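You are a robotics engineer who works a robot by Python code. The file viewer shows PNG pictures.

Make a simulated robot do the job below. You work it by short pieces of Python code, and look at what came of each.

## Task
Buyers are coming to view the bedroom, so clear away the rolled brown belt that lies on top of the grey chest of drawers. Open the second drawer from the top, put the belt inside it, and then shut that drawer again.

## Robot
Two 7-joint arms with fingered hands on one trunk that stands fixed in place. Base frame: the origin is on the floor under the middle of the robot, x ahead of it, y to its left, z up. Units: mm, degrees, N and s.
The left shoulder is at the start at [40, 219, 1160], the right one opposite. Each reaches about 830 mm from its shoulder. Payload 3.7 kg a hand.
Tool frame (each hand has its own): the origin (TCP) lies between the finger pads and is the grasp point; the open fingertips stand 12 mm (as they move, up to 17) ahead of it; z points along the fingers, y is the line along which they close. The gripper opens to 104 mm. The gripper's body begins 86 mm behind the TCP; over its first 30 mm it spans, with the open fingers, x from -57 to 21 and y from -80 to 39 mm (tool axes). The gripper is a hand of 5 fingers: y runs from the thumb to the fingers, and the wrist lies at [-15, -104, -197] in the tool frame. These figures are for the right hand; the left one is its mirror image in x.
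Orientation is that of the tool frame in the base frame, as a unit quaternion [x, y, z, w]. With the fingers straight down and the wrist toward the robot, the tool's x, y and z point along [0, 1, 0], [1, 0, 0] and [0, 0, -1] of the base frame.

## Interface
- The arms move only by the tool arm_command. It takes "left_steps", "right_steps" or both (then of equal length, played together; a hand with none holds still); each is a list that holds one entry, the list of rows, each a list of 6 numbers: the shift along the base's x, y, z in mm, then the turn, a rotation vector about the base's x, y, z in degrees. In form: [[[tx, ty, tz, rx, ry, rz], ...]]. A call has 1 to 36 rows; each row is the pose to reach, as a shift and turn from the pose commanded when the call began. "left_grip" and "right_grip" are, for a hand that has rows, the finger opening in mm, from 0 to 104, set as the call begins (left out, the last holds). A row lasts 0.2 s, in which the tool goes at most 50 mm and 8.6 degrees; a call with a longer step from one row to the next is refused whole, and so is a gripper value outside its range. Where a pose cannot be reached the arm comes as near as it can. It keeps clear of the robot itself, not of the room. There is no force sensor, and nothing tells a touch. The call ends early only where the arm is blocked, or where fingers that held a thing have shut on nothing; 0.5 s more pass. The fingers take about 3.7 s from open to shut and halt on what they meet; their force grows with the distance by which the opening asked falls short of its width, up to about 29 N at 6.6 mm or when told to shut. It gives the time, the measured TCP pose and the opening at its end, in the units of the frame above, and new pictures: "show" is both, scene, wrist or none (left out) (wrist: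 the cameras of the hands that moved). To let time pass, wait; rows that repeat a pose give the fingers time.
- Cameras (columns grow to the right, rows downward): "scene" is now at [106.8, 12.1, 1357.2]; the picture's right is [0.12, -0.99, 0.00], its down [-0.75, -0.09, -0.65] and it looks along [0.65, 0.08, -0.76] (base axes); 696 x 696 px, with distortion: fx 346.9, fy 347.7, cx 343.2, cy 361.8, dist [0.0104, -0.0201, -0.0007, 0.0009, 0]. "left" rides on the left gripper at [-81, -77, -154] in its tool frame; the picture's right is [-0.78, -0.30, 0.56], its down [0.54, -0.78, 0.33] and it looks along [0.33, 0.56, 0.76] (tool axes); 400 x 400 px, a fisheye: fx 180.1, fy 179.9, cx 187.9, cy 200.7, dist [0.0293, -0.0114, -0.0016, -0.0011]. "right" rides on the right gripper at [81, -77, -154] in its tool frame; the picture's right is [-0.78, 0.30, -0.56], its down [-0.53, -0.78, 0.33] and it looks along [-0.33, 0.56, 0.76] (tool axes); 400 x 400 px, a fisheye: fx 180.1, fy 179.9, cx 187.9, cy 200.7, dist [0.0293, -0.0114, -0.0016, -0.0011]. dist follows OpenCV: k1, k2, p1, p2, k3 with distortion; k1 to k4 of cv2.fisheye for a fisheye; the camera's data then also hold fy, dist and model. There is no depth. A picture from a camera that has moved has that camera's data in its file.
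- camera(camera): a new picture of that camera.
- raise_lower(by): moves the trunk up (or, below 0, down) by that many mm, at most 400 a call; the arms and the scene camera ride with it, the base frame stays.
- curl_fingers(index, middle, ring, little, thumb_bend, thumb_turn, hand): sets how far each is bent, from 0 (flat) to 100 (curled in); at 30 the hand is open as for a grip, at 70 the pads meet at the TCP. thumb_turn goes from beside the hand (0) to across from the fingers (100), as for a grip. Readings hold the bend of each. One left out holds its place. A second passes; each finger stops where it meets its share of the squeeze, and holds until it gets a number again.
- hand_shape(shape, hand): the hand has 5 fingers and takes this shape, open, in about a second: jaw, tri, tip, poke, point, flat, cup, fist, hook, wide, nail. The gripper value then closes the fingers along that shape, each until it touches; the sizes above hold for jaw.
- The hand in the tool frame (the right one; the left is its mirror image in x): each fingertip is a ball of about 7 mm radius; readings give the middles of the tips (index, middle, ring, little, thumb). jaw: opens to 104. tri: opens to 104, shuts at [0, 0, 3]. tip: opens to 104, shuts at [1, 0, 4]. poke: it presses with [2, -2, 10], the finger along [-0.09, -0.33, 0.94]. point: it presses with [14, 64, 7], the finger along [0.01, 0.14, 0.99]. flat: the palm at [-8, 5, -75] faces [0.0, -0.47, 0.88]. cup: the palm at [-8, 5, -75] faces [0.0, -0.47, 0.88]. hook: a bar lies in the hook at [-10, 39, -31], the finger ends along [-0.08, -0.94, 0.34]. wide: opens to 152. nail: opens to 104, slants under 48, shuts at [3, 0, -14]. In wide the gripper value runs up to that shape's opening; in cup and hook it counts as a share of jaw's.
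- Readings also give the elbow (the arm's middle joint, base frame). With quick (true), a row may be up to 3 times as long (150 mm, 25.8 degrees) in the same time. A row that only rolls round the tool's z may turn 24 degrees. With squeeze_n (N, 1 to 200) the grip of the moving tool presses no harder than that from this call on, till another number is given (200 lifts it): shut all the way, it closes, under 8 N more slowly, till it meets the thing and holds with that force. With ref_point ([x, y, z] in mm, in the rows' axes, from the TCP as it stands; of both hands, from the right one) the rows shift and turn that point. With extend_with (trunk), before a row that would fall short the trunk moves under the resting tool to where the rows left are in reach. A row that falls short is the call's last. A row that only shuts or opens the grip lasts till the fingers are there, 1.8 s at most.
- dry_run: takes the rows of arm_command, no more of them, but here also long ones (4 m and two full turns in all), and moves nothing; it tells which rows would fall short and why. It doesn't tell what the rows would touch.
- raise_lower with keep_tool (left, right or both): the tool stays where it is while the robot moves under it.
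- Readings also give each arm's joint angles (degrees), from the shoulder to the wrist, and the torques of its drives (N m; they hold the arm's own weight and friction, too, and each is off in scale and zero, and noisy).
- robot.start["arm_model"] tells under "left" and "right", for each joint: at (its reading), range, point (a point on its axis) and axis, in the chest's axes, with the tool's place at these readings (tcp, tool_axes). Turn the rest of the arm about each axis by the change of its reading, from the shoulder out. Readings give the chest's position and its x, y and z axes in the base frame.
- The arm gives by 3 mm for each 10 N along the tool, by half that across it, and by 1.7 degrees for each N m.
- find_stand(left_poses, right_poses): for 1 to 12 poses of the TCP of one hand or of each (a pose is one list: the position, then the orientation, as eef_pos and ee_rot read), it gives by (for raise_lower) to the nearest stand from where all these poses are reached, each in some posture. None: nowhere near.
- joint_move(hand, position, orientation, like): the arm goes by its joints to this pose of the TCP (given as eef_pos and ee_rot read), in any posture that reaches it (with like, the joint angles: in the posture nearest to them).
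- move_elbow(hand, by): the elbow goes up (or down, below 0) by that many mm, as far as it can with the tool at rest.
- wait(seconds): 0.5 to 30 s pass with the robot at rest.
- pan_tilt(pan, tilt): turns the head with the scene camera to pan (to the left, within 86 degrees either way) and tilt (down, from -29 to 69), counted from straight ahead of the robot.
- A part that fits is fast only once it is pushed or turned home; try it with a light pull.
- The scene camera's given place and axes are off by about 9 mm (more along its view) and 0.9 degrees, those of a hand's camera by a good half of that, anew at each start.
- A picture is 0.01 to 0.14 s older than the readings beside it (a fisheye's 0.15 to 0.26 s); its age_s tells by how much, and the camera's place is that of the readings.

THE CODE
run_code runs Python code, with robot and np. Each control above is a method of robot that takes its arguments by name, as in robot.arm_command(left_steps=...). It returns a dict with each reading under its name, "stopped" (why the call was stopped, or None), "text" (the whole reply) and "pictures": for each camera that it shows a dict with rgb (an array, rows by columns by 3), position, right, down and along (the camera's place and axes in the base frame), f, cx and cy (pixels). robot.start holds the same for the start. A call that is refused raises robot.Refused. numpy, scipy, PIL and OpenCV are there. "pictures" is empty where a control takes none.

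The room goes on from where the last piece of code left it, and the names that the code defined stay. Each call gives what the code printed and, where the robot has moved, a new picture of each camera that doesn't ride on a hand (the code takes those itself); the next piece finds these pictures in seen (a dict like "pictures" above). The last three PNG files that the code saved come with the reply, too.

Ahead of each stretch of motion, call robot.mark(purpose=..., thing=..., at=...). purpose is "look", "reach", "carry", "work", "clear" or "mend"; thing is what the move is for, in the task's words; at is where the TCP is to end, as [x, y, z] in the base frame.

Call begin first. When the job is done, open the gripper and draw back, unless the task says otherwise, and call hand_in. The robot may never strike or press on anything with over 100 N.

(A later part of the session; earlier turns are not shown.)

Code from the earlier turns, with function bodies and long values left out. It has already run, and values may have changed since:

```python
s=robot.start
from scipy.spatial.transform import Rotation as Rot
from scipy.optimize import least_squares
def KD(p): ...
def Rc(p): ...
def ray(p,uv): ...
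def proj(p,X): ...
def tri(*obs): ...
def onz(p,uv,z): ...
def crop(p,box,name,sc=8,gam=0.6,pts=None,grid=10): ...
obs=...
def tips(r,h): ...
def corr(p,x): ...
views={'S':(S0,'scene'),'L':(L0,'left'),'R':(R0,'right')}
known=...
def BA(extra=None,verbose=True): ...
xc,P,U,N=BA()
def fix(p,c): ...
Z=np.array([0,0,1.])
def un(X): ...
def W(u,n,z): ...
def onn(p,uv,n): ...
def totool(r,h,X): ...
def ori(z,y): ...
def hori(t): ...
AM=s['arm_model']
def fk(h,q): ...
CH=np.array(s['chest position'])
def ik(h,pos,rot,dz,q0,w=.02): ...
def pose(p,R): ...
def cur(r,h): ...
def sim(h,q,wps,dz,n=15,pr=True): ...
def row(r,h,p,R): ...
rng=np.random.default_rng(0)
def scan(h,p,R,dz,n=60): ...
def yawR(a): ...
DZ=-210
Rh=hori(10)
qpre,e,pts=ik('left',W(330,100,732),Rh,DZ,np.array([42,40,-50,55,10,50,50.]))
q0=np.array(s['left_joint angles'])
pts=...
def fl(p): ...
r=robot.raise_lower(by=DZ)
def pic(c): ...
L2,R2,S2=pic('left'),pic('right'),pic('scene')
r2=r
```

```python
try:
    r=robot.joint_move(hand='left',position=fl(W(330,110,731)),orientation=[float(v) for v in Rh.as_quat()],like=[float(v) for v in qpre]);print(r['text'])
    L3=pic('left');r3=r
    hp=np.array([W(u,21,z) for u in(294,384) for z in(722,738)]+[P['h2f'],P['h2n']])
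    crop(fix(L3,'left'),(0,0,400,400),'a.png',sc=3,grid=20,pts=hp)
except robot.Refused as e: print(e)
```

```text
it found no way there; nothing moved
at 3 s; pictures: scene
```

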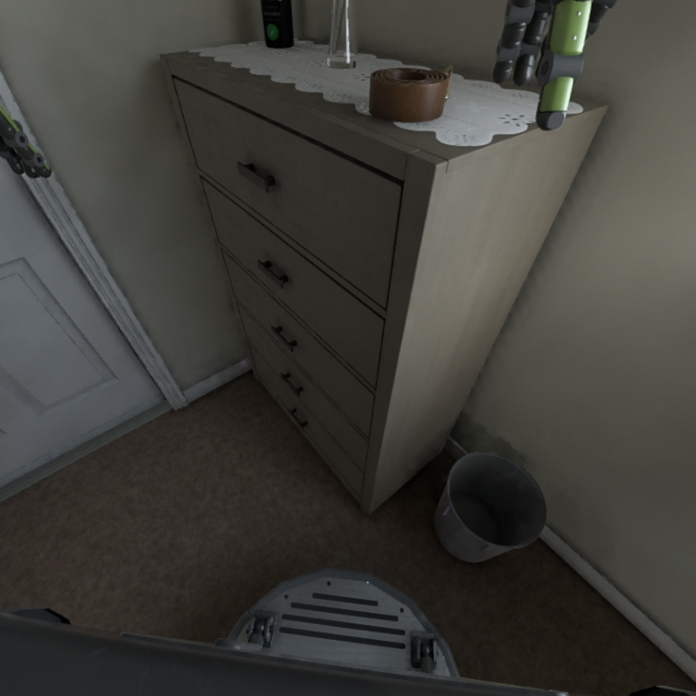

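```python
q0=np.array(r2['left_joint angles']);CH=np.array(r2['chest position'])-[0,0,DZ]
def dev(q1):
    ps=np.array([fk('left',q0+(q1-q0)*t)[0] for t in np.linspace(0,1,21)])+CH+[0,0,DZ]
    d=ps[-1]-ps[0];t=np.clip((ps-ps[0])@d/(d@d),0,1)
    return round(np.linalg.norm(ps-ps[0]-np.outer(t,d),axis=1).max()),un(ps).min(0),un(ps).max(0)
for n in(110,):
    for m,q,e in scan('left',W(330,n,731),Rh,DZ,60): print(n,round(m),np.round(q),np.round(e),*dev(q))
print(robot.dry_run(left_steps=[[row(r2,'left',W(330,n,730),Rh) for n in(110,18,270)]])['text'])
```

```text
110 56 [ 30.  39. -32.  58.   2.  59.  52.] [180. 413. 742.] 280 [296.4 110.  731. ] [566.4 383.1 993.4]
110 56 [ 30.  39. -31.  58.   1.  58.  53.] [179. 411. 740.] 280 [296.4 110.  731. ] [566.8 383.9 993.9]
110 56 [ 28.  37. -25.  58.  -5.  59.  56.] [178. 403. 731.] 283 [296.4 110.  731. ] [569.3 388.8 996.7]
110 56 [ 27.  35. -20.  58. -11.  59.  59.] [177. 394. 724.] 286 [296.4 110.  731. ] [ 571.3  394.2 1000.4]
110 56 [ 27.  35. -19.  58. -11.  59.  59.] [177. 393. 723.] 286 [296.4 110.  731. ] [ 571.4  394.6 1000.7]
110 56 [ 27.  34. -19.  58. -12.  59.  59.] [177. 393. 723.] 286 [296.4 110.  731. ] [ 571.5  394.8 1000.9]
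110 56 [ 34.  43. -44.  58.  15.  59.  46.] [186. 427. 761.] 274 [296.4 110.  731. ] [560.6 375.2 990.9]
110 56 [ 34.  44. -44.  58.  15.  59.  46.] [186. 427. 761.] 274 [296.4 110.  731. ] [560.5 375.1 990.9]
110 55 [ 35.  44. -46.  58.  17.  60.  45.] [187. 429. 764.] 273 [296.4 110.  731. ] [559.6 374.1 990.9]
110 54 [ 40.  47. -57.  58.  27.  61.  40.] [194. 438. 780.] 268 [296.4 110.  731. ] [554.3 369.  990.9]
110 53 [ 42.  48. -62.  58.  31.  62.  38.] [198. 441. 788.] 265 [296.4 110.  731. ] [551.7 366.9 990.9]
110 51 [ 47.  49. -71.  58.  39.  64.  35.] [205. 445. 802.] 262 [296.4 110.  731. ] [547.1 364.  990.9]
110 49 [ 51.  50. -80.  58.  45.  66.  33.] [212. 448. 813.] 258 [296.4 110.  731. ] [542.6 361.8 990.9]
110 47 [ 55.  50. -88.  58.  50.  68.  31.] [218. 448. 824.] 255 [296.4 110.  731. ] [538.3 359.8 990.9]
110 45 [ 58.  50. -95.  58.  55.  70.  29.] [224. 448. 833.] 253 [296.4 110.  731. ] [534.3 358.  990.9]
110 45 [ 58.  50. -95.  58.  55.  70.  29.] [225. 448. 833.] 253 [296.4 110.  731. ] [534.2 357.9 990.9]
110 43 [ 26.  20.   9.  58. -45.  66.  75.] [185. 331. 692.] 300 [296.4 110.  731. ] [ 574.4  439.4 1043.6]
110 41 [ 26.  18.  12.  58. -50.  68.  76.] [188. 322. 690.] 303 [296.4 110.  731. ] [ 573.3  447.3 1052.1]
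110 38 [  27.   15.   18.   58.  124.  -70. -102.] [193. 310. 688.] 140 [296.4 110.  731. ] [392.5 375.9 990.9]
110 33 [ 29.  10.  28.  58. 113. -76. -99.] [206. 284. 688.] 155 [296.4 110.  731. ] [403.  388.  990.9]
110 30 [ 31.   7.  35.  58. 106. -80. -97.] [215. 269. 691.] 165 [296.4 110.  731. ] [409.7 397.2 991.4]
110 29 [ 32.   6.  36.  58. -75.  80.  83.] [217. 266. 691.] 334 [296.4 110.  731. ] [ 557.3  513.5 1115.8]
110 28 [ 32.   5.  38.  58. -78.  82.  83.] [220. 262. 693.] 337 [296.4 110.  731. ] [ 554.9  520.5 1122.2]
110 21 [ 40.  -2.  58.  58.  82. -93. -96.] [252. 226. 715.] 205 [296.4 110.  729.3] [ 432.3  440.4 1004.6]
110 19 [  63.   49. -105.   58. -118.  -73. -153.] [234. 446. 846.] 426 [296.4 110.  731. ] [564.4 653.  990.9]
110 18 [ 43.  -3.  64.  58.  77. -97. -97.] [262. 219. 724.] 216 [296.4 110.  728.5] [ 437.7  454.  1010.7]
110 18 [  66.   49. -111.   58. -114.  -75. -154.] [240. 444. 854.] 427 [296.4 110.  731. ] [563.5 652.9 990.9]
110 17 [  75.   45. -130.   58.   78.   82.   24.] [261. 433. 876.] 234 [296.4 110.  696.6] [508.4 346.8 990.9]
110 16 [  72.   46. -124.   58. -105.  -80. -156.] [255. 437. 869.] 432 [296.4 110.  731. ] [558.6 651.2 990.9]
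110 13 [  41.   47.  -59.   58. -151.  -62. -141.] [196. 440. 784.] 418 [296.4 110.  731. ] [555.7 653.5 990.9]
110 10 [  26.   29.   -7.   58.  154.  -61. -113.] [177. 369. 707.] 110 [296.4 110.  731. ] [367.4 357.4 990.9]
110 10 [  51.   -6.   81.   58.   60. -105. -100.] [288. 206. 754.] 251 [296.4 110.  725.2] [ 452.2  499.8 1032.7]
110 7 [  38.   46.  -53.   58. -157.  -61. -138.] [191. 435. 774.] 418 [296.4 110.  731. ] [ 553.2  655.2 1001.2]
110 7 [  38.   46.  -52.   58. -157.  -60. -138.] [191. 435. 774.] 418 [296.4 110.  731. ] [ 553.1  655.2 1001.7]
110 3 [  80.   41. -144.   58.  -91.  -88. -157.] [279. 418. 891.] 443 [296.4 110.  731. ] [542.4 644.7 990.9]
110 3 [  36.   45.  -48.   58. -161.  -60. -136.] [188. 431. 767.] 418 [296.4 110.  731. ] [ 551.5  656.7 1009. ]
110 3 [  36.   45.  -48.   58. -161.  -60. -136.] [188. 431. 767.] 418 [296.4 110.  731. ] [ 551.5  656.7 1009. ]
110 3 [  59.   -6.   97.   58. -137.  112.   74.] [310. 206. 786.] 502 [296.4 110.  731. ] [ 530.4  756.7 1295.4]
every row is in reach
left fingertips at the last pose, as now bent (base frame): [[495.0, 363.0, 787.0], [507.0, 374.0, 788.0], [517.0, 389.0, 789.0], [514.0, 413.0, 790.0], [484.0, 382.0, 672.0]]
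at 3 s; pictures: scene
```

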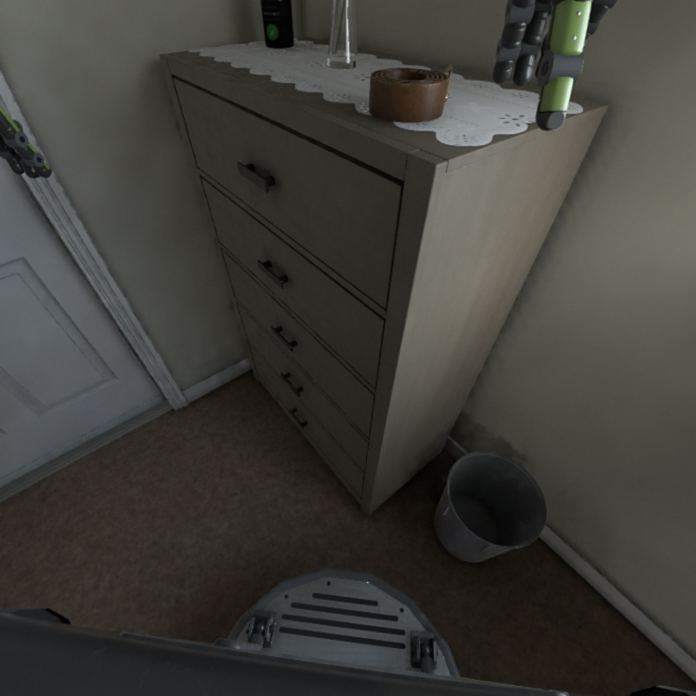

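```python
try:
    r=robot.joint_move(hand='left',position=fl(W(330,130,731)),orientation=[float(v) for v in Rh.as_quat()],like=[25,17,18,60,125,-71,-101]);print(r['text'])
    L3=pic('left');r3=r
    hp=np.array([W(u,21,z) for u in(294,384) for z in(722,738)]+[P['h2f'],P['h2n']])
    crop(fix(L3,'left'),(0,0,400,400),'a.png',sc=3,grid=20,pts=hp)
except robot.Refused as e: print(e)
```

```text
it found no way there; nothing moved
at 3 s; pictures: scene
```

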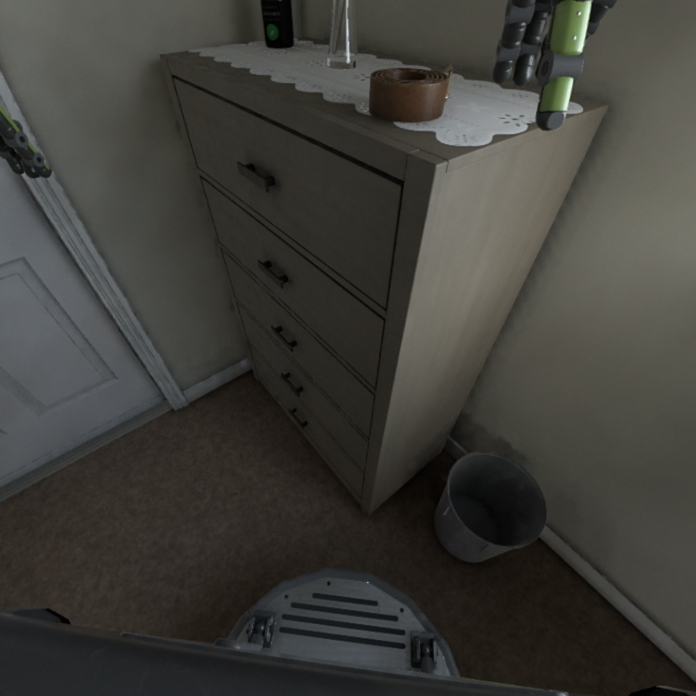

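```python
def path(p0,R0_,wps,v=40,w=7.5):
    out=[];pa,Ra=p0,R0_
    for p1,R1_ in wps:
        rv=(R1_*Ra.inv()).as_rotvec();n=max(1,int(np.ceil(max(np.linalg.norm(p1-pa)/v,np.degrees(np.linalg.norm(rv))/w))))
        out+=[(pa+(p1-pa)*k/n,Rot.from_rotvec(rv*k/n)*Ra) for k in range(1,n+1)];pa,Ra=p1,R1_
    return out
def rows(p0,R0_,ps): return [[[float(v) for v in np.r_[p-p0,np.degrees((R*R0_.inv()).as_rotvec())]] for p,R in ps]]
p0,Rl0=cur(r2,'left')
ps=path(p0,Rl0,[(W(330,110,731),Rh)]);print(len(ps))
print(robot.dry_run(left_steps=rows(p0,Rl0,ps+path(*ps[-1],[(W(330,18,730),Rh),(W(330,280,730),Rh)])))['text'])
sim('left',q0,ps,DZ,n=2)
q1=np.array([27,15,18,58,124,-70,-102.]);q1=ik('left',W(330,110,731),Rh,DZ,q1)[0]
pj=[]
for t in np.linspace(0,1,19)[1:]:
    p,R,_=fk('left',q0+(q1-q0)*t);pj.append((p+CH+[0,0,DZ],R))
print([ (round(np.linalg.norm(a[0]-b[0])),round(np.degrees((a[1]*b[1].inv()).magnitude()),1)) for a,b in zip([(p0,Rl0)]+pj,pj)])
print(robot.dry_run(left_steps=rows(p0,Rl0,pj+path(*ps[-1],[(W(330,18,730),Rh),(W(330,280,730),Rh)])))['text'])
sim('left',q0,pj,DZ,n=2)
```

```text
12
every row is in reach
left fingertips at the last pose, as now bent (base frame): [[488.0, 370.0, 787.0], [500.0, 381.0, 788.0], [510.0, 396.0, 789.0], [506.0, 420.0, 790.0], [477.0, 389.0, 672.0]]
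   [ -5. 107.  32. 107.  99. -68.  25.] err 0.0 elbow [ 133.8  673.  1048.8] wrist [ 235.1  417.3 1151.4]
   [ -6. 100.  31. 111.  94. -61.  25.] err 0.0 elbow [ 139.   680.9 1014.5] wrist [ 236.2  422.3 1113.5]
   [ -8.  94.  29. 114.  89. -52.  24.] err 0.0 elbow [141.2 686.2 981.2] wrist [ 239.4  425.3 1073.2]
   [-11.  90.  27. 116.  85. -42.  21.] err 0.0 elbow [140.3 689.5 954.1] wrist [ 244.5  426.  1030.8]
   [-14.  88.  22. 116.  83. -29.  18.] err 0.0 elbow [138.7 691.2 940.1] wrist [251.5 424.2 986.6]
   [-19.  91.  17. 114.  87. -11.  11.] err 0.0 elbow [141.8 687.8 953.1] wrist [260.4 419.5 941.1]
   [-30. 102.  11. 111.  83.  16.  18.] err 0.0 elbow [ 157.7  660.9 1000.6] wrist [271.1 411.8 894.5]
   [-48. 109.  18. 105.  84.  35.  16.] err 0.0 elbow [ 179.   623.1 1008.2] wrist [283.4 400.7 847.5]
   [-63. 117.  22.  97.  86.  52.  16.] err 0.0 elbow [ 199.6  576.4 1001.6] wrist [297.1 386.3 800.3]
   [-63. 139.  -0.  93. 104.  79.  17.] err 21.4 elbow [ 205.4  469.  1041. ] wrist [302.3 374.  780.7]
   [-63. 140.  -0.  93. 104.  80.  15.] err 59.7 elbow [ 204.1  460.4 1043.7] wrist [300.6 365.4 783.2]
   [-63. 142.  -0.  93. 104.  81.  14.] err 97.9 elbow [ 202.6  451.8 1046.3] wrist [299.4 356.7 786. ]
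[(18, np.float64(5.1)), (20, np.float64(5.1)), (19, np.float64(5.3)), (19, np.float64(5.4)), (20, np.float64(5.4)), (20, np.float64(5.5)), (21, np.float64(5.6)), (22, np.float64(5.6)), (24, np.float64(5.6)), (25, np.float64(5.5)), (27, np.float64(5.5)), (29, np.float64(5.4)), (31, np.float64(5.3)), (34, np.float64(5.2)), (36, np.float64(5.1)), (38, np.float64(5.0)), (41, np.float64(4.8)), (43, np.float64(4.6))]
every row is in reach
left fingertips at the last pose, as now bent (base frame): [[488.0, 370.0, 787.0], [500.0, 381.0, 788.0], [510.0, 396.0, 789.0], [506.0, 420.0, 790.0], [477.0, 389.0, 672.0]]
   [ -4. 107.  33. 100. 105. -76.  17.] err 0.0 elbow [ 131.2  674.  1052.8] wrist [ 256.   439.9 1178.3]
   [ -3. 102.  33.  97. 106. -75.  11.] err 0.0 elbow [ 135.1  682.4 1023.5] wrist [ 277.6  467.5 1163.8]
   [ -2.  96.  33.  95. 107. -75.   4.] err 0.0 elbow [137.8 687.8 994.4] wrist [ 298.   493.  1144.6]
   [ -2.  91.  33.  92. 109. -75.  -4.] err 0.0 elbow [138.9 690.5 966.5] wrist [ 317.1  515.6 1120.9]
   [ -2.  86.  33.  90. 111. -73. -11.] err 0.0 elbow [138.6 691.3 940.8] wrist [ 334.6  534.6 1093.1]
   [ -1.  82.  32.  88. 113. -72. -19.] err 0.0 elbow [137.3 690.4 917.4] wrist [ 350.4  549.4 1061.8]
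   [ -0.  78.  30.  85. 117. -70. -26.] err 0.0 elbow [135.8 687.6 895.3] wrist [ 364.4  559.5 1027.5]
   [  2.  74.  27.  83. 120. -68. -34.] err 0.0 elbow [134.7 681.3 872.2] wrist [376.4 564.4 990.9]
   [  5.  69.  24.  80. 122. -68. -42.] err 0.0 elbow [134.  670.3 846.7] wrist [386.1 563.8 952.7]
   [  8.  64.  21.  78. 123. -68. -49.] err 0.0 elbow [132.8 654.9 820.2] wrist [393.5 557.6 913.6]
   [ 11.  58.  19.  75. 124. -68. -56.] err 0.0 elbow [130.6 635.7 794.5] wrist [398.3 545.6 874.6]
   [ 14.  52.  18.  73. 125. -68. -62.] err 0.0 elbow [127.2 613.4 770.7] wrist [400.3 528.  836.3]
   [ 16.  46.  17.  71. 126. -68. -69.] err 0.0 elbow [122.5 588.5 749.3] wrist [399.4 504.8 799.5]
   [ 18.  40.  16.  68. 126. -68. -76.] err 0.0 elbow [116.4 561.5 730.8] wrist [395.3 476.6 765. ]
   [ 20.  35.  16.  66. 127. -69. -83.] err 0.0 elbow [108.9 532.8 715.4] wrist [388.  443.6 733.4]
   [ 23.  29.  15.  63. 127. -69. -89.] err 0.0 elbow [100.  502.9 703.2] wrist [377.2 406.4 705.5]
   [ 24.  23.  15.  61. 128. -69. -96.] err 0.0 elbow [ 89.6 472.1 694.3] wrist [362.9 365.8 681.6]
   [  26.   17.   14.   58.  128.  -69. -103.] err 0.0 elbow [ 77.8 441.1 688.8] wrist [344.9 322.4 662.4]
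at 3 s; pictures: scene
```

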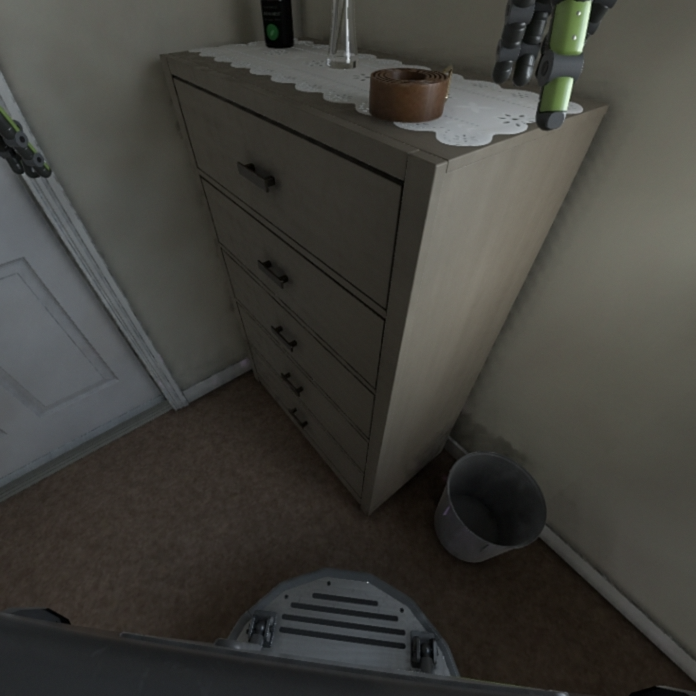

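```python
pj=[]
for t in list(np.linspace(0,.94,15)[1:])+[.98]:
    p,R,_=fk('left',q0+(q1-q0)*(1-(1-t)**1.15));pj.append((p+CH+[0,0,DZ],R))
pj.append((W(330,110,731),Rh));pj.append((W(330,95,731),Rh))
print([ (round(np.linalg.norm(a[0]-b[0])),round(float(np.degrees((a[1]*b[1].inv()).magnitude())),1)) for a,b in zip([(p0,Rl0)]+pj,pj)])
def brief(r,h):
    p,R=cur(r,h);print('t',r['time'],'stopped',r['stopped'],h,p,'un',un(p),'rot',r[h+'_ee_rot'],'open',r[h+'_opening'],'\n q',r[h+'_joint angles'],'tq',r[h+'_joint torques'],'elbow',un(r[h+'_elbow']),'\n bend',r[h+'_bend'],r[h+'_fingertips'],'chest',r['chest position'])
d=robot.dry_run(left_steps=rows(p0,Rl0,pj))['text'];print(d)
if d.startswith('every'):
    r=robot.arm_command(left_steps=rows(p0,Rl0,pj),left_grip=44);brief(r,'left')
    L3=pic('left');r3=r;S3=pic('scene');R3=pic('right')
    hp=np.array([W(u,21,z) for u in(294,384) for z in(722,738)]+[P['h2f'],P['h2n']])
    crop(fix(L3,'left'),(0,0,400,400),'a.png',sc=3,grid=20,pts=hp)
    crop(fix(S3,'scene'),(170,230,310,340),'b.png',sc=8,pts=np.r_[hp,tips(r,'left')])
    crop(fix(R3,'right'),(20,100,120,180),'c.png',sc=10,pts=np.r_[hp,tips(r,'left')])
```

```text
[(25, 7.0), (26, 7.1), (26, 7.2), (26, 7.3), (27, 7.3), (29, 7.2), (30, 7.1), (33, 6.9), (35, 6.7), (37, 6.4), (39, 6.0), (40, 5.6), (41, 5.2), (40, 4.6), (22, 2.3), (9, 0.9), (15, 0.0)]
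every row is in reach
left fingertips at the last pose, as now bent (base frame): [[619.0, 240.0, 788.0], [632.0, 251.0, 789.0], [641.0, 266.0, 790.0], [638.0, 290.0, 791.0], [609.0, 259.0, 673.0]]
t 7.5 stopped None left [616.2 253.7 733.2] un [331.4  92.9 733.2] rot [0.707, 0.296, 0.248, 0.593] open 44.2 
 q [28.3, 16.3, 13.3, 57.0, 127.6, -67.9, -103.8] tq [7.37, 5.97, 1.5, 7.6, 0.75, -0.15, 0.06] elbow [ 85.3 428.9 689.6] 
 bend [53.0, 53.0, 53.0, 53.0, 52.0, 100.0] [[-6.4, 28.5, 3.7], [10.9, 29.3, 4.4], [27.4, 29.9, -0.2], [41.6, 32.7, -11.8], [0.0, -29.5, 2.5]] chest [1.2, 0.6, 949.5]
at 8 s; pictures: scene, a.png, b.png, c.png
```

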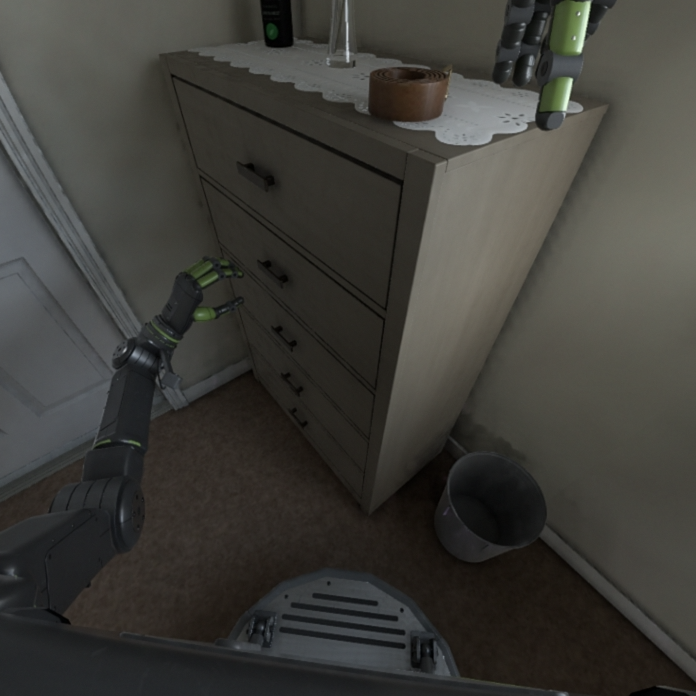

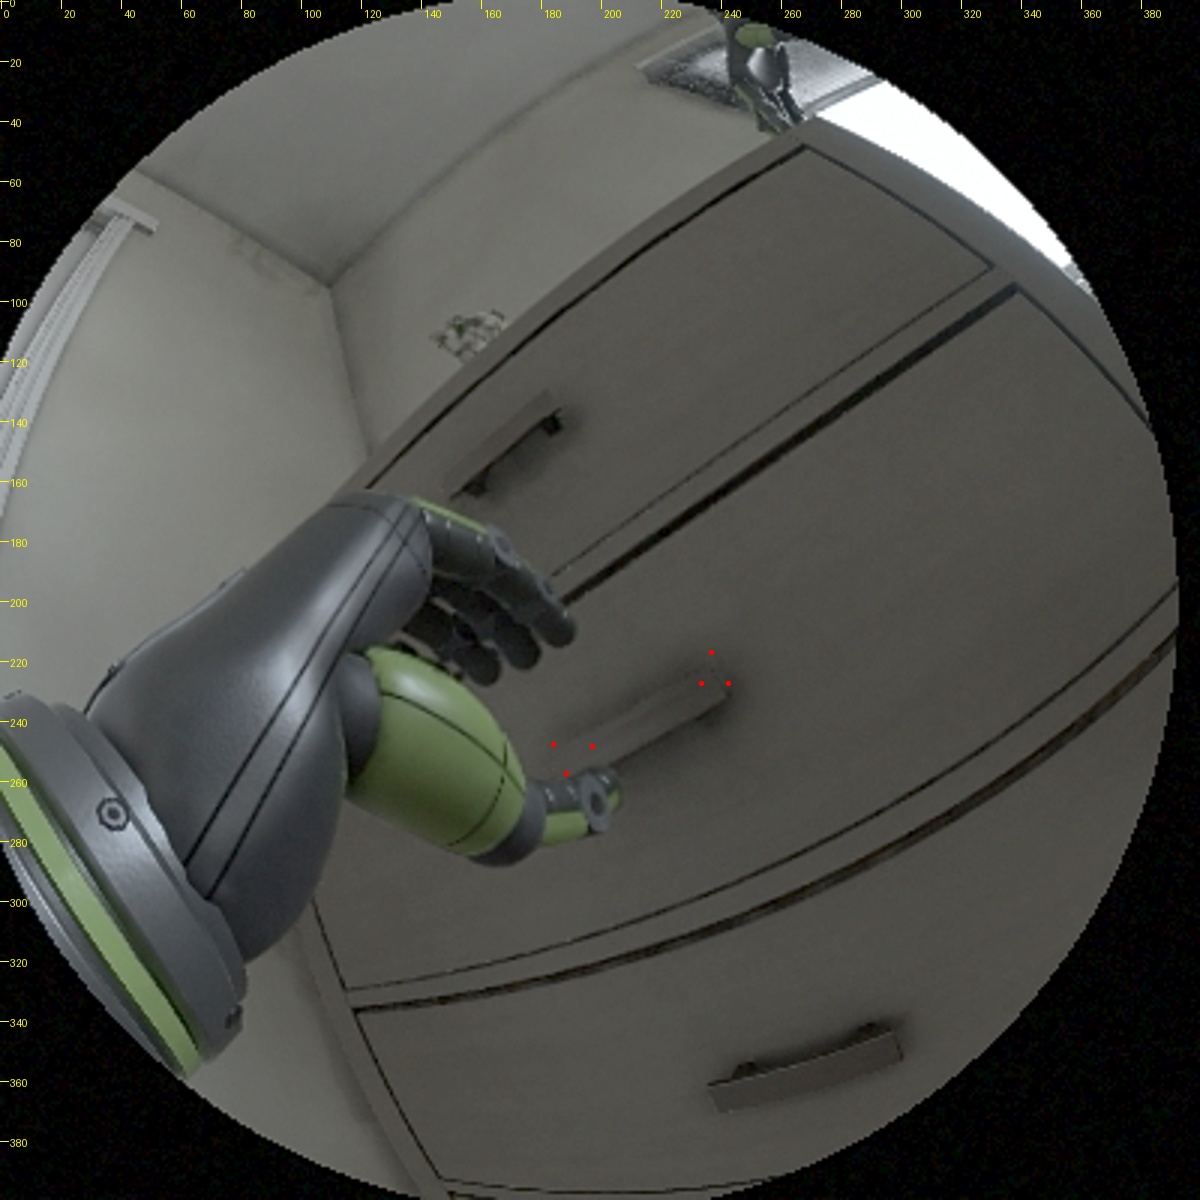

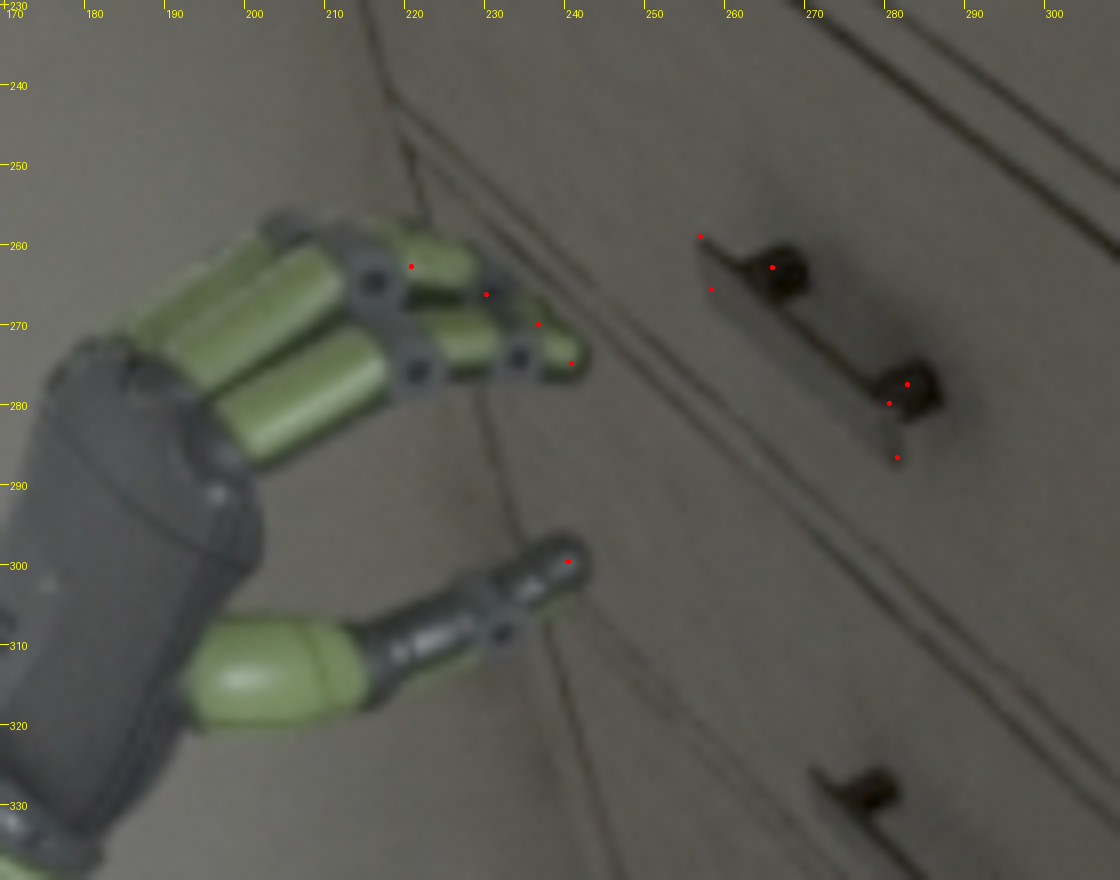

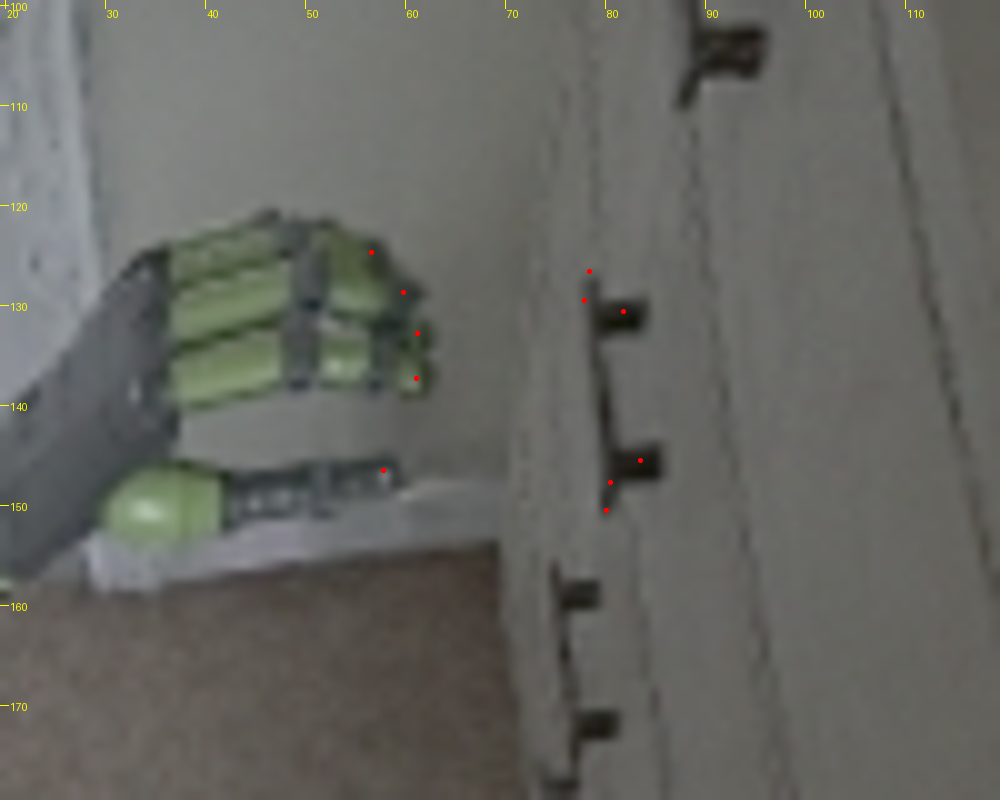

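```python
def avg(c,n=6):
    ps=[pic(c) for i in range(n)];p=dict(ps[-1]);p['rgb']=np.mean([q['rgb'] for q in ps],0);return p
L3=avg('left')
def cs(p,lo,hi): q=dict(p);q['rgb']=np.clip((p['rgb'].astype(float)-lo)/(hi-lo),0,1)*255;return q
crop(cs(fix(L3,'left'),15,50),(170,200,260,280),'a.png',sc=12,gam=1,pts=hp)
crop(R2,(120,70,230,210),'b.png',sc=8)
crop(S2,(350,50,520,190),'c.png',sc=7)
print(L3['position'])
```

```text
[443.  312.2 683.9]
at 8 s; pictures: a.png, b.png, c.png
```

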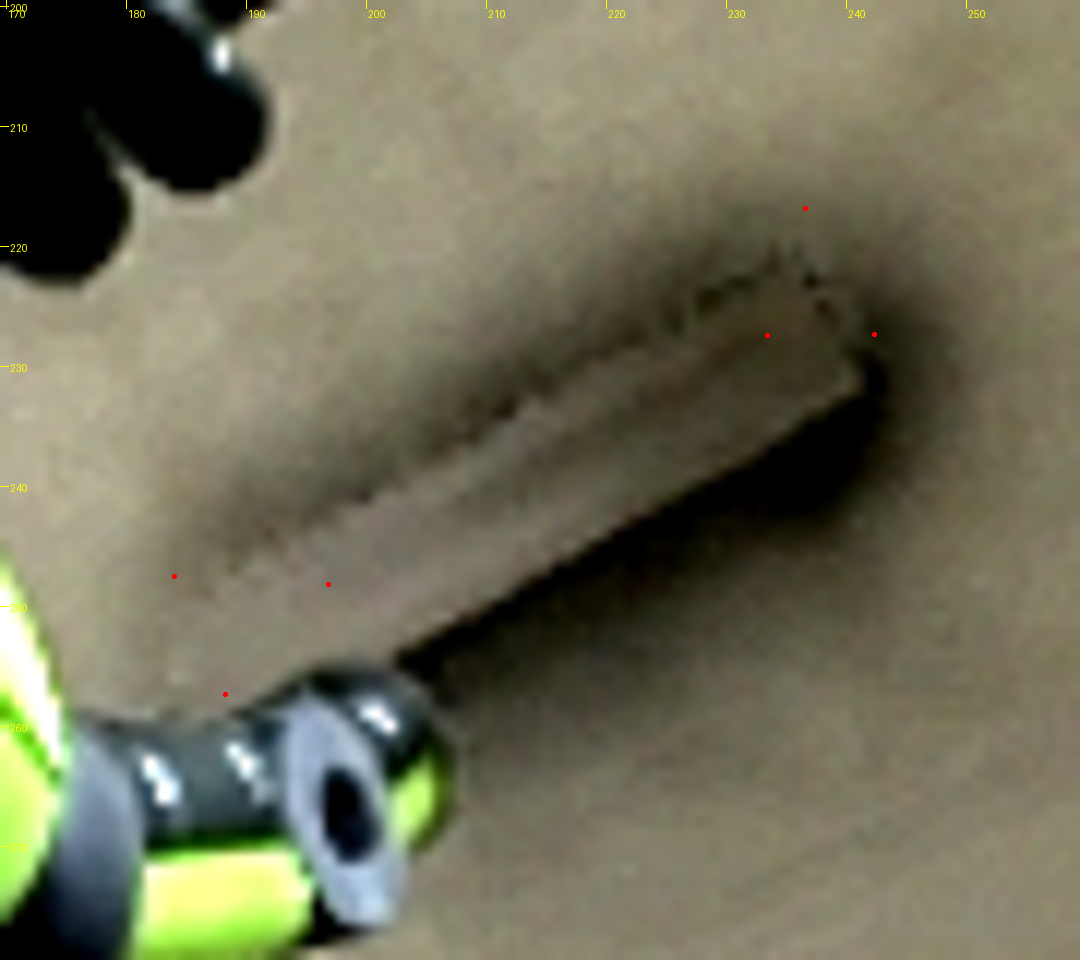

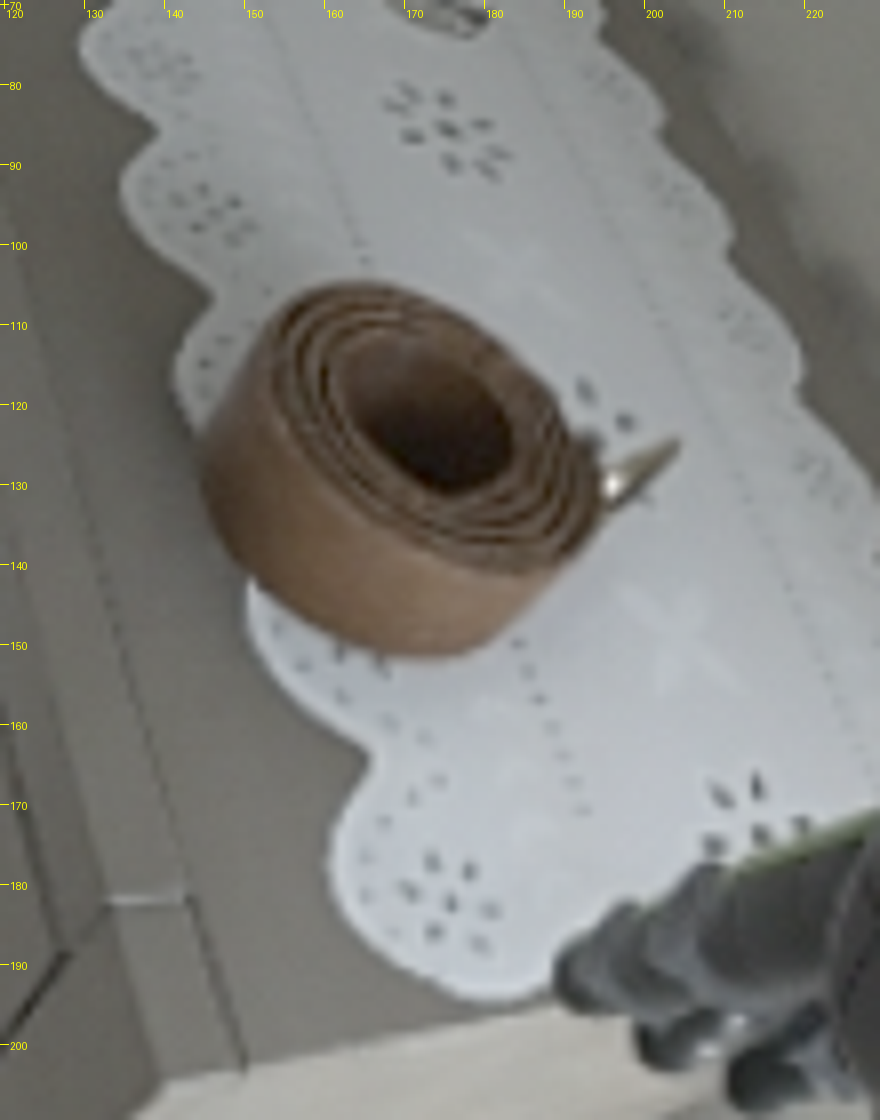

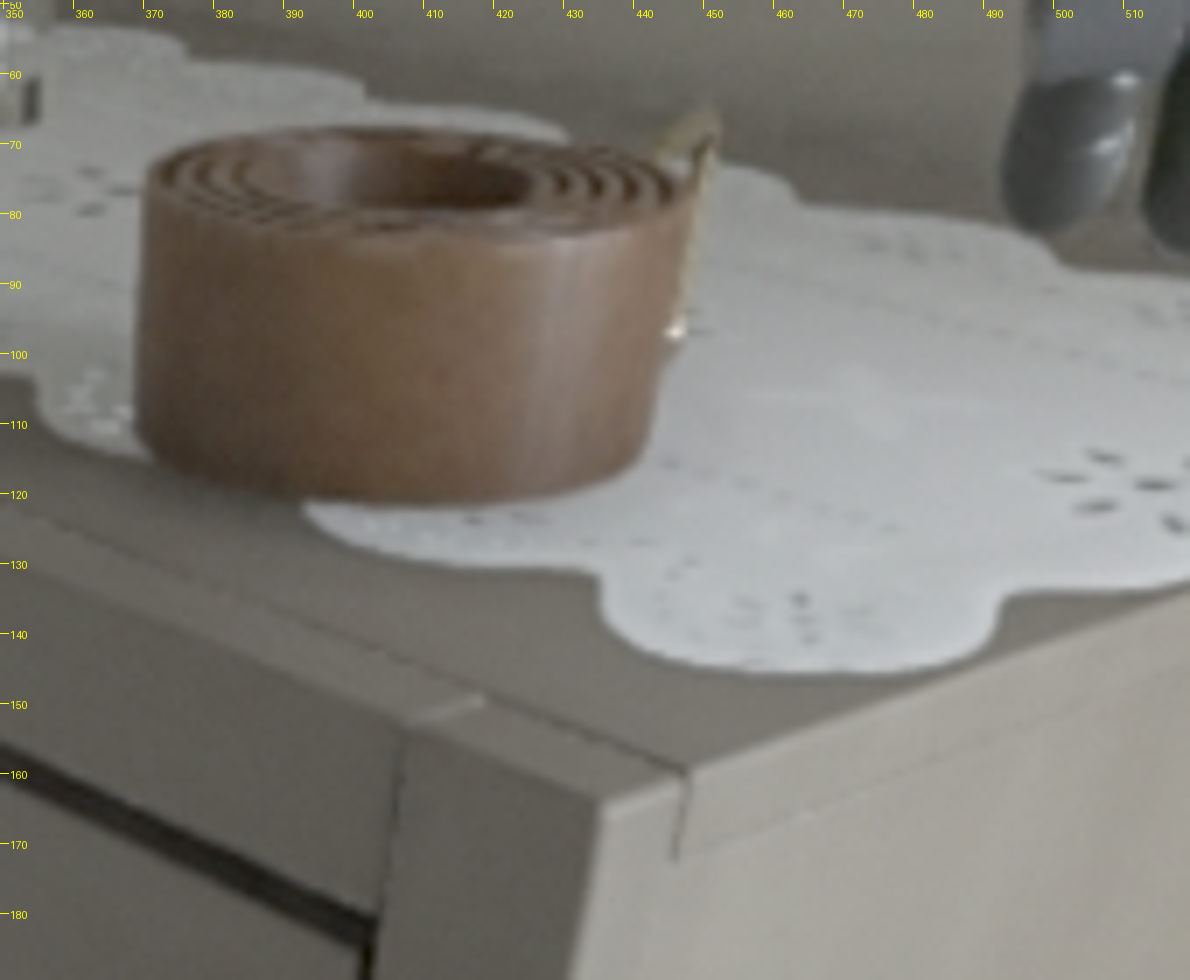

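```python
views.update(S2=(S2,'scene'),R2=(R2,'right'),L2=(L2,'left'),L3=(L3,'left'),S3=(S3,'scene'),R3=(R3,'right'))
def add(k,**o): obs.setdefault(k,{}).update(o)
add('C',R2=(175.5,85.6));add('F',R2=(175.9,182.3));add('E',R2=(214.6,173.8),S2=(514.3,118.7));add('tn',R2=(140,204.6),S2=(435.8,164.5))
add('buck',R2=(204,124.3),S2=(451.8,64.5))
add('d1n',S2=(403,182.5),R2=(127.8,188.6),L3=(267.3,48.3));add('d1f',L2=(130.3,89));add('d2f',L2=(168.3,123.5));add('d2n',L3=(337.5,95.5))
add('h2f',S3=(266.7,263.6),R3=(81.7,131));add('h2n',S3=(283.5,278.2),R3=(83.3,145.6))
add('bnt',L3=(235.2,220.8),S3=(280.6,280.3),S=(292.3,352.7));add('bnb',L3=(241.2,231.5),S3=(281.6,287),S=(292.7,357),L2=(280.7,141.5),R3=(80,150.7))
t3=tips(r3,'left')
known+=[('L3',t3[0],(185.5,209.3),1),('L3',t3[1],(174.3,217.2),1),('S3',t3[0],(240.3,274),1),('S3',t3[4],(240.2,299.3),1),('R3',t3[0],(61.3,137),1),('R3',t3[4],(58,146.5),1)]
xc,P,U,N=BA(extra=lambda P,u,n:[(P['bnt']-P['bnb'])@u/.3,(P['bnt']-P['bnb'])@n/.3]);O=P['tn']*[1,1,0]
print(un(cur(r,'left')[0]))
R2f,S2f=fix(R2,'right'),fix(S2,'scene')
for z in(1060,1063):
    pts=np.array([onz(R2f,uv,z) for uv in[(152.3,115),(156,107.5),(165,104.3),(178,109.5),(189,118.7),(194.7,131),(190,139.3),(182,141.2),(170,138),(157,127)]])
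    f=least_squares(lambda c:np.hypot(*(pts[:,:2]-c[:2]).T)-c[2],[600,-50,40]);print(z,f.x,f.fun)
pts=np.array([onz(R2f,uv,P['A'][2]) for uv in[(144.3,129),(146.5,137),(151,142.5),(160,148.7),(170,151.8),(178,151)]])
f=least_squares(lambda c:np.hypot(*(pts[:,:2]-c[:2]).T)-c[2],[600,-50,40]);print(f.x,f.fun)
print(onz(R2f,(195.5,130),1062))
```

```text
27.19710291317354 [[12.22  2.19 -3.64 -0.32  0.72  0.19]
 [ 1.5  -0.84  5.24 -0.5  -0.05  0.21]
 [ 5.03 -1.41 -3.88  0.33 -0.02 -0.16]] 45.41302196050885 0.2387877503990122
A [ 971.57  225.   1026.31] u,n [ 560.2 -179.5] sd [3.04 1.72 0.8 ]
B [ 875.31  129.83 1026.31] u,n [ 424.9 -177.7] sd [2.4  1.43 0.92]
C [ 780.28   35.4  1026.38] u,n [ 290.9 -176.3] sd [2.02 1.2  0.91]
D [ 684.76  -58.87 1026.35] u,n [ 156.7 -174.5] sd [1.93 1.59 0.93]
E [ 596.04 -146.94 1026.36] u,n [  31.7 -173.1] sd [1.8  0.86 0.81]
F [ 519.26  -81.05 1026.36] u,n [ 24.7 -72.2] sd [1.48 0.78 0.92]
green [1015.13  240.5  1049.63] u,n [ 601.8 -199.6] sd [5.62 2.03 2.44]
tn [ 450.49  -47.99 1025.01] u,n [0. 0.] sd [1.22 0.7  0.73]
tf [ 941.34  450.38 1025.05] u,n [699.5   0.3] sd [3.83 2.61 1.24]
d1n [475.54 -22.15 997.79] u,n [36.   0.3] sd [0.98 0.68 0.76]
d1f [914.64 422.46 997.74] u,n [660.9  -0.3] sd [2.85 1.47 0.84]
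d2f [914.52 422.66 810.92] u,n [660.9  -0.1] sd [2.86 1.57 1.18]
d2n [474.98 -21.67 810.85] u,n [35.9  1. ] sd [0.96 0.92 1.12]
h1f [705.06 221.7  916.31] u,n [370.8   8. ] sd [1.88 1.08 1.54]
h1n [660.47 175.99 916.38] u,n [306.9   7.7] sd [1.77 1.   1.54]
h2f [704.98 221.85 728.62] u,n [370.8   8.2] sd [1.89 1.11 1.57]
h2n [660.18 176.36 728.65] u,n [307.    8.1] sd [1.75 0.99 1.57]
fl [452.51 -50.08   0.29] u,n [-0.1 -2.9] sd [2.33 2.29 2.96]
buck [ 650.54  -70.32 1064.53] u,n [ 124.5 -158.1] sd [1.98 0.88 0.89]
bnt [644.27 177.21 734.75] u,n [296.4  20.1] sd [0.96 0.72 0.85]
bnb [644.25 177.19 718.46] u,n [296.4  20.1] sd [0.95 0.72 0.87]
[331.2  93.8 733.2]
1060 [600.22 -20.84  42.21] [-0.01 -0.9   1.26 -1.23  0.2   1.23 -0.91 -0.66  0.53  0.48]
1063 [596.06 -20.75  41.54] [-0.01 -0.88  1.24 -1.21  0.2   1.21 -0.89 -0.65  0.53  0.47]
[600.21 -20.26  42.17] [-0.55  0.73  0.31 -0.52 -0.35  0.37]
[ 618.8   -60.63 1062.  ]
at 8 s; pictures: none, as the robot has not moved
```

```python
Rh=hori(10)
def ease(p0,R0_,p1,R1_,n):
    rv=(R1_*R0_.inv()).as_rotvec();out=[]
    for k in range(1,n+1):
        t=k/n;a=.5*t+.5*t*t*(3-2*t);out.append((p0+(p1-p0)*a,Rot.from_rotvec(rv*a)*R0_))
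    return out
p0,Rl=cur(r,'left')
r=robot.arm_command(left_steps=rows(p0,Rl,ease(p0,Rl,W(331,18.5,727),Rh,6)),left_grip=34);brief(r,'left')
hp=np.array([W(u,20.5,z) for u in(296,384) for z in(719,735)])
def handle_pics(r):
    crop(fix(pic('left'),'left'),(120,150,280,300),'a.png',sc=7,pts=hp,gam=.45)
    crop(fix(pic('scene'),'scene'),(200,230,330,340),'b.png',sc=8)
    crop(fix(pic('right'),'right'),(30,105,120,175),'c.png',sc=10)
handle_pics(r)
```

```text
t 9.2 stopped None left [666.2 200.4 723.7] un [328.3  20.7 723.7] rot [0.706, 0.296, 0.249, 0.593] open 34.9 
 q [38.2, 10.7, 11.3, 42.5, 124.8, -68.0, -112.1] tq [8.72, 3.36, 0.44, 8.54, 0.62, -0.25, 0.09] elbow [ 91.9 375.4 719.7] 
 bend [57.0, 57.0, 57.0, 57.0, 57.0, 100.0] [[-6.0, 24.2, 4.5], [11.8, 24.1, 4.1], [26.7, 25.2, 0.4], [41.4, 26.4, -12.4], [0.3, -24.9, 2.7]] chest [1.5, 0.3, 949.5]
at 9 s; pictures: scene, a.png, b.png, c.png
```

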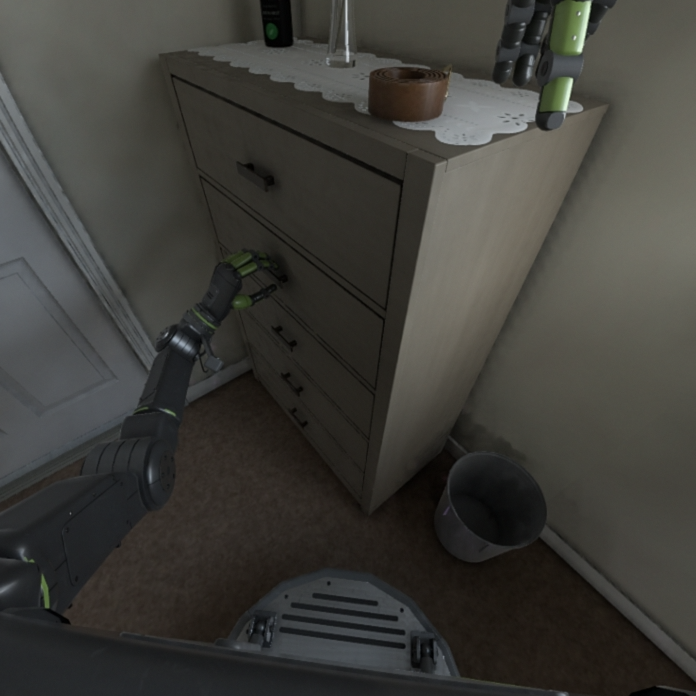

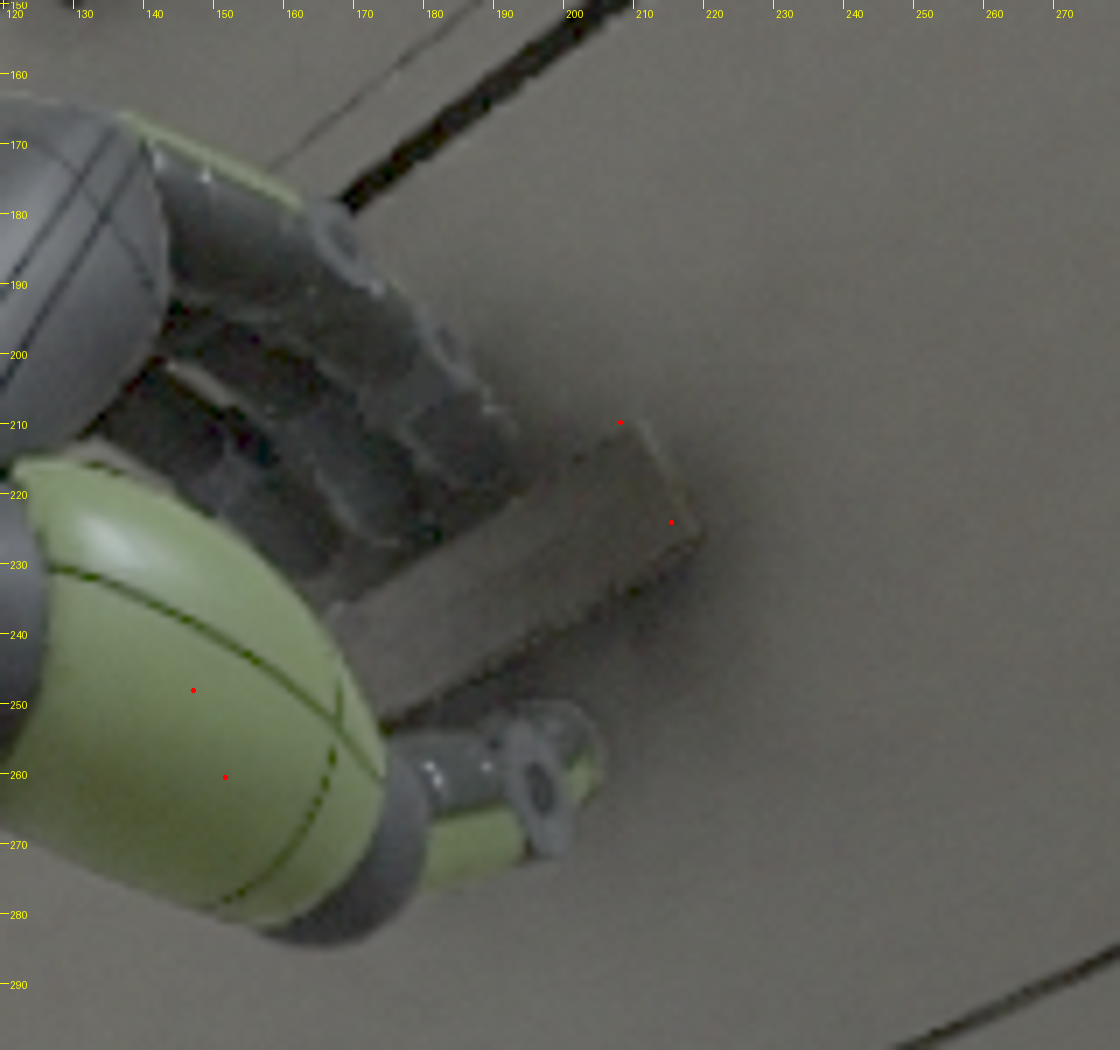

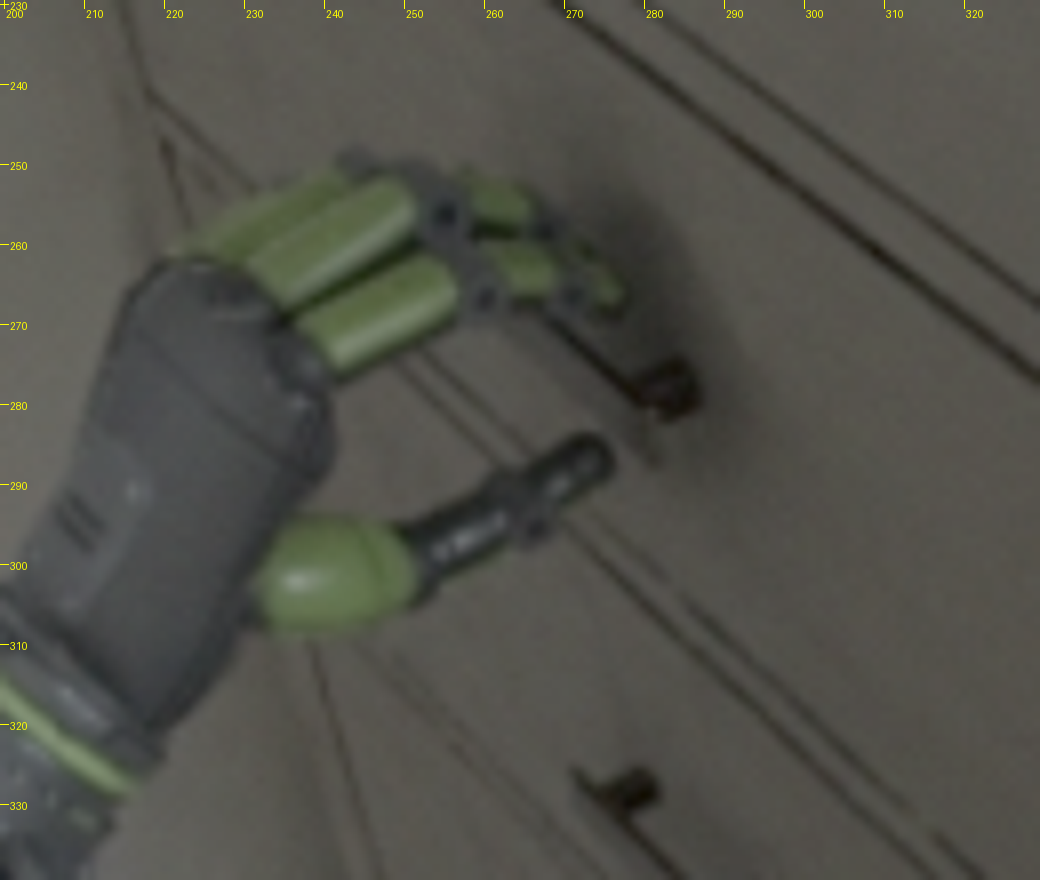

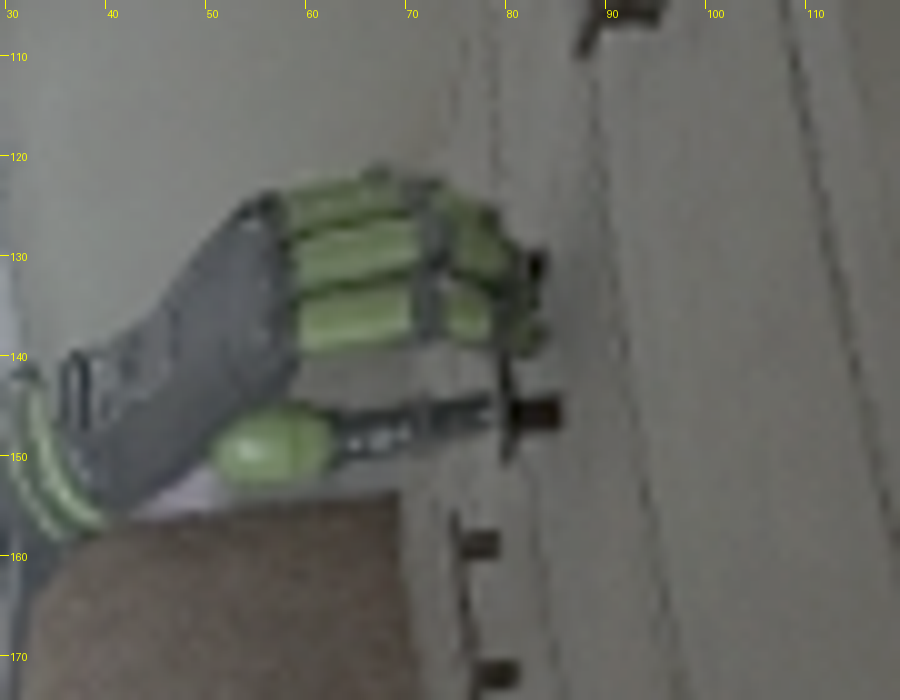

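```python
def sh(*vs): return [[[float(a) for a in v]+[0,0,0] for v in vs]]
d=-4.3*N+2.3*Z+1*U
r=robot.arm_command(left_steps=sh(d,d),left_grip=0);brief(r,'left')
handle_pics(r)
```

```text
t 10.1 stopped None left [669.7 198.3 726.6] un [329.3  16.8 726.6] rot [0.706, 0.296, 0.249, 0.593] open 16.9 
 q [39.2, 10.6, 11.2, 41.3, 124.7, -68.0, -112.5] tq [9.09, 3.41, 0.92, 8.3, 0.85, -0.31, 0.13] elbow [ 95.  373.  719.8] 
 bend [64.0, 64.0, 65.0, 66.0, 63.0, 100.0] [[-6.1, 15.0, 3.8], [11.0, 15.6, 3.3], [27.3, 13.8, 0.2], [43.0, 15.6, -11.4], [-0.4, -17.0, 3.9]] chest [1.6, 0.4, 949.5]
at 10 s; pictures: scene, a.png, b.png, c.png
```

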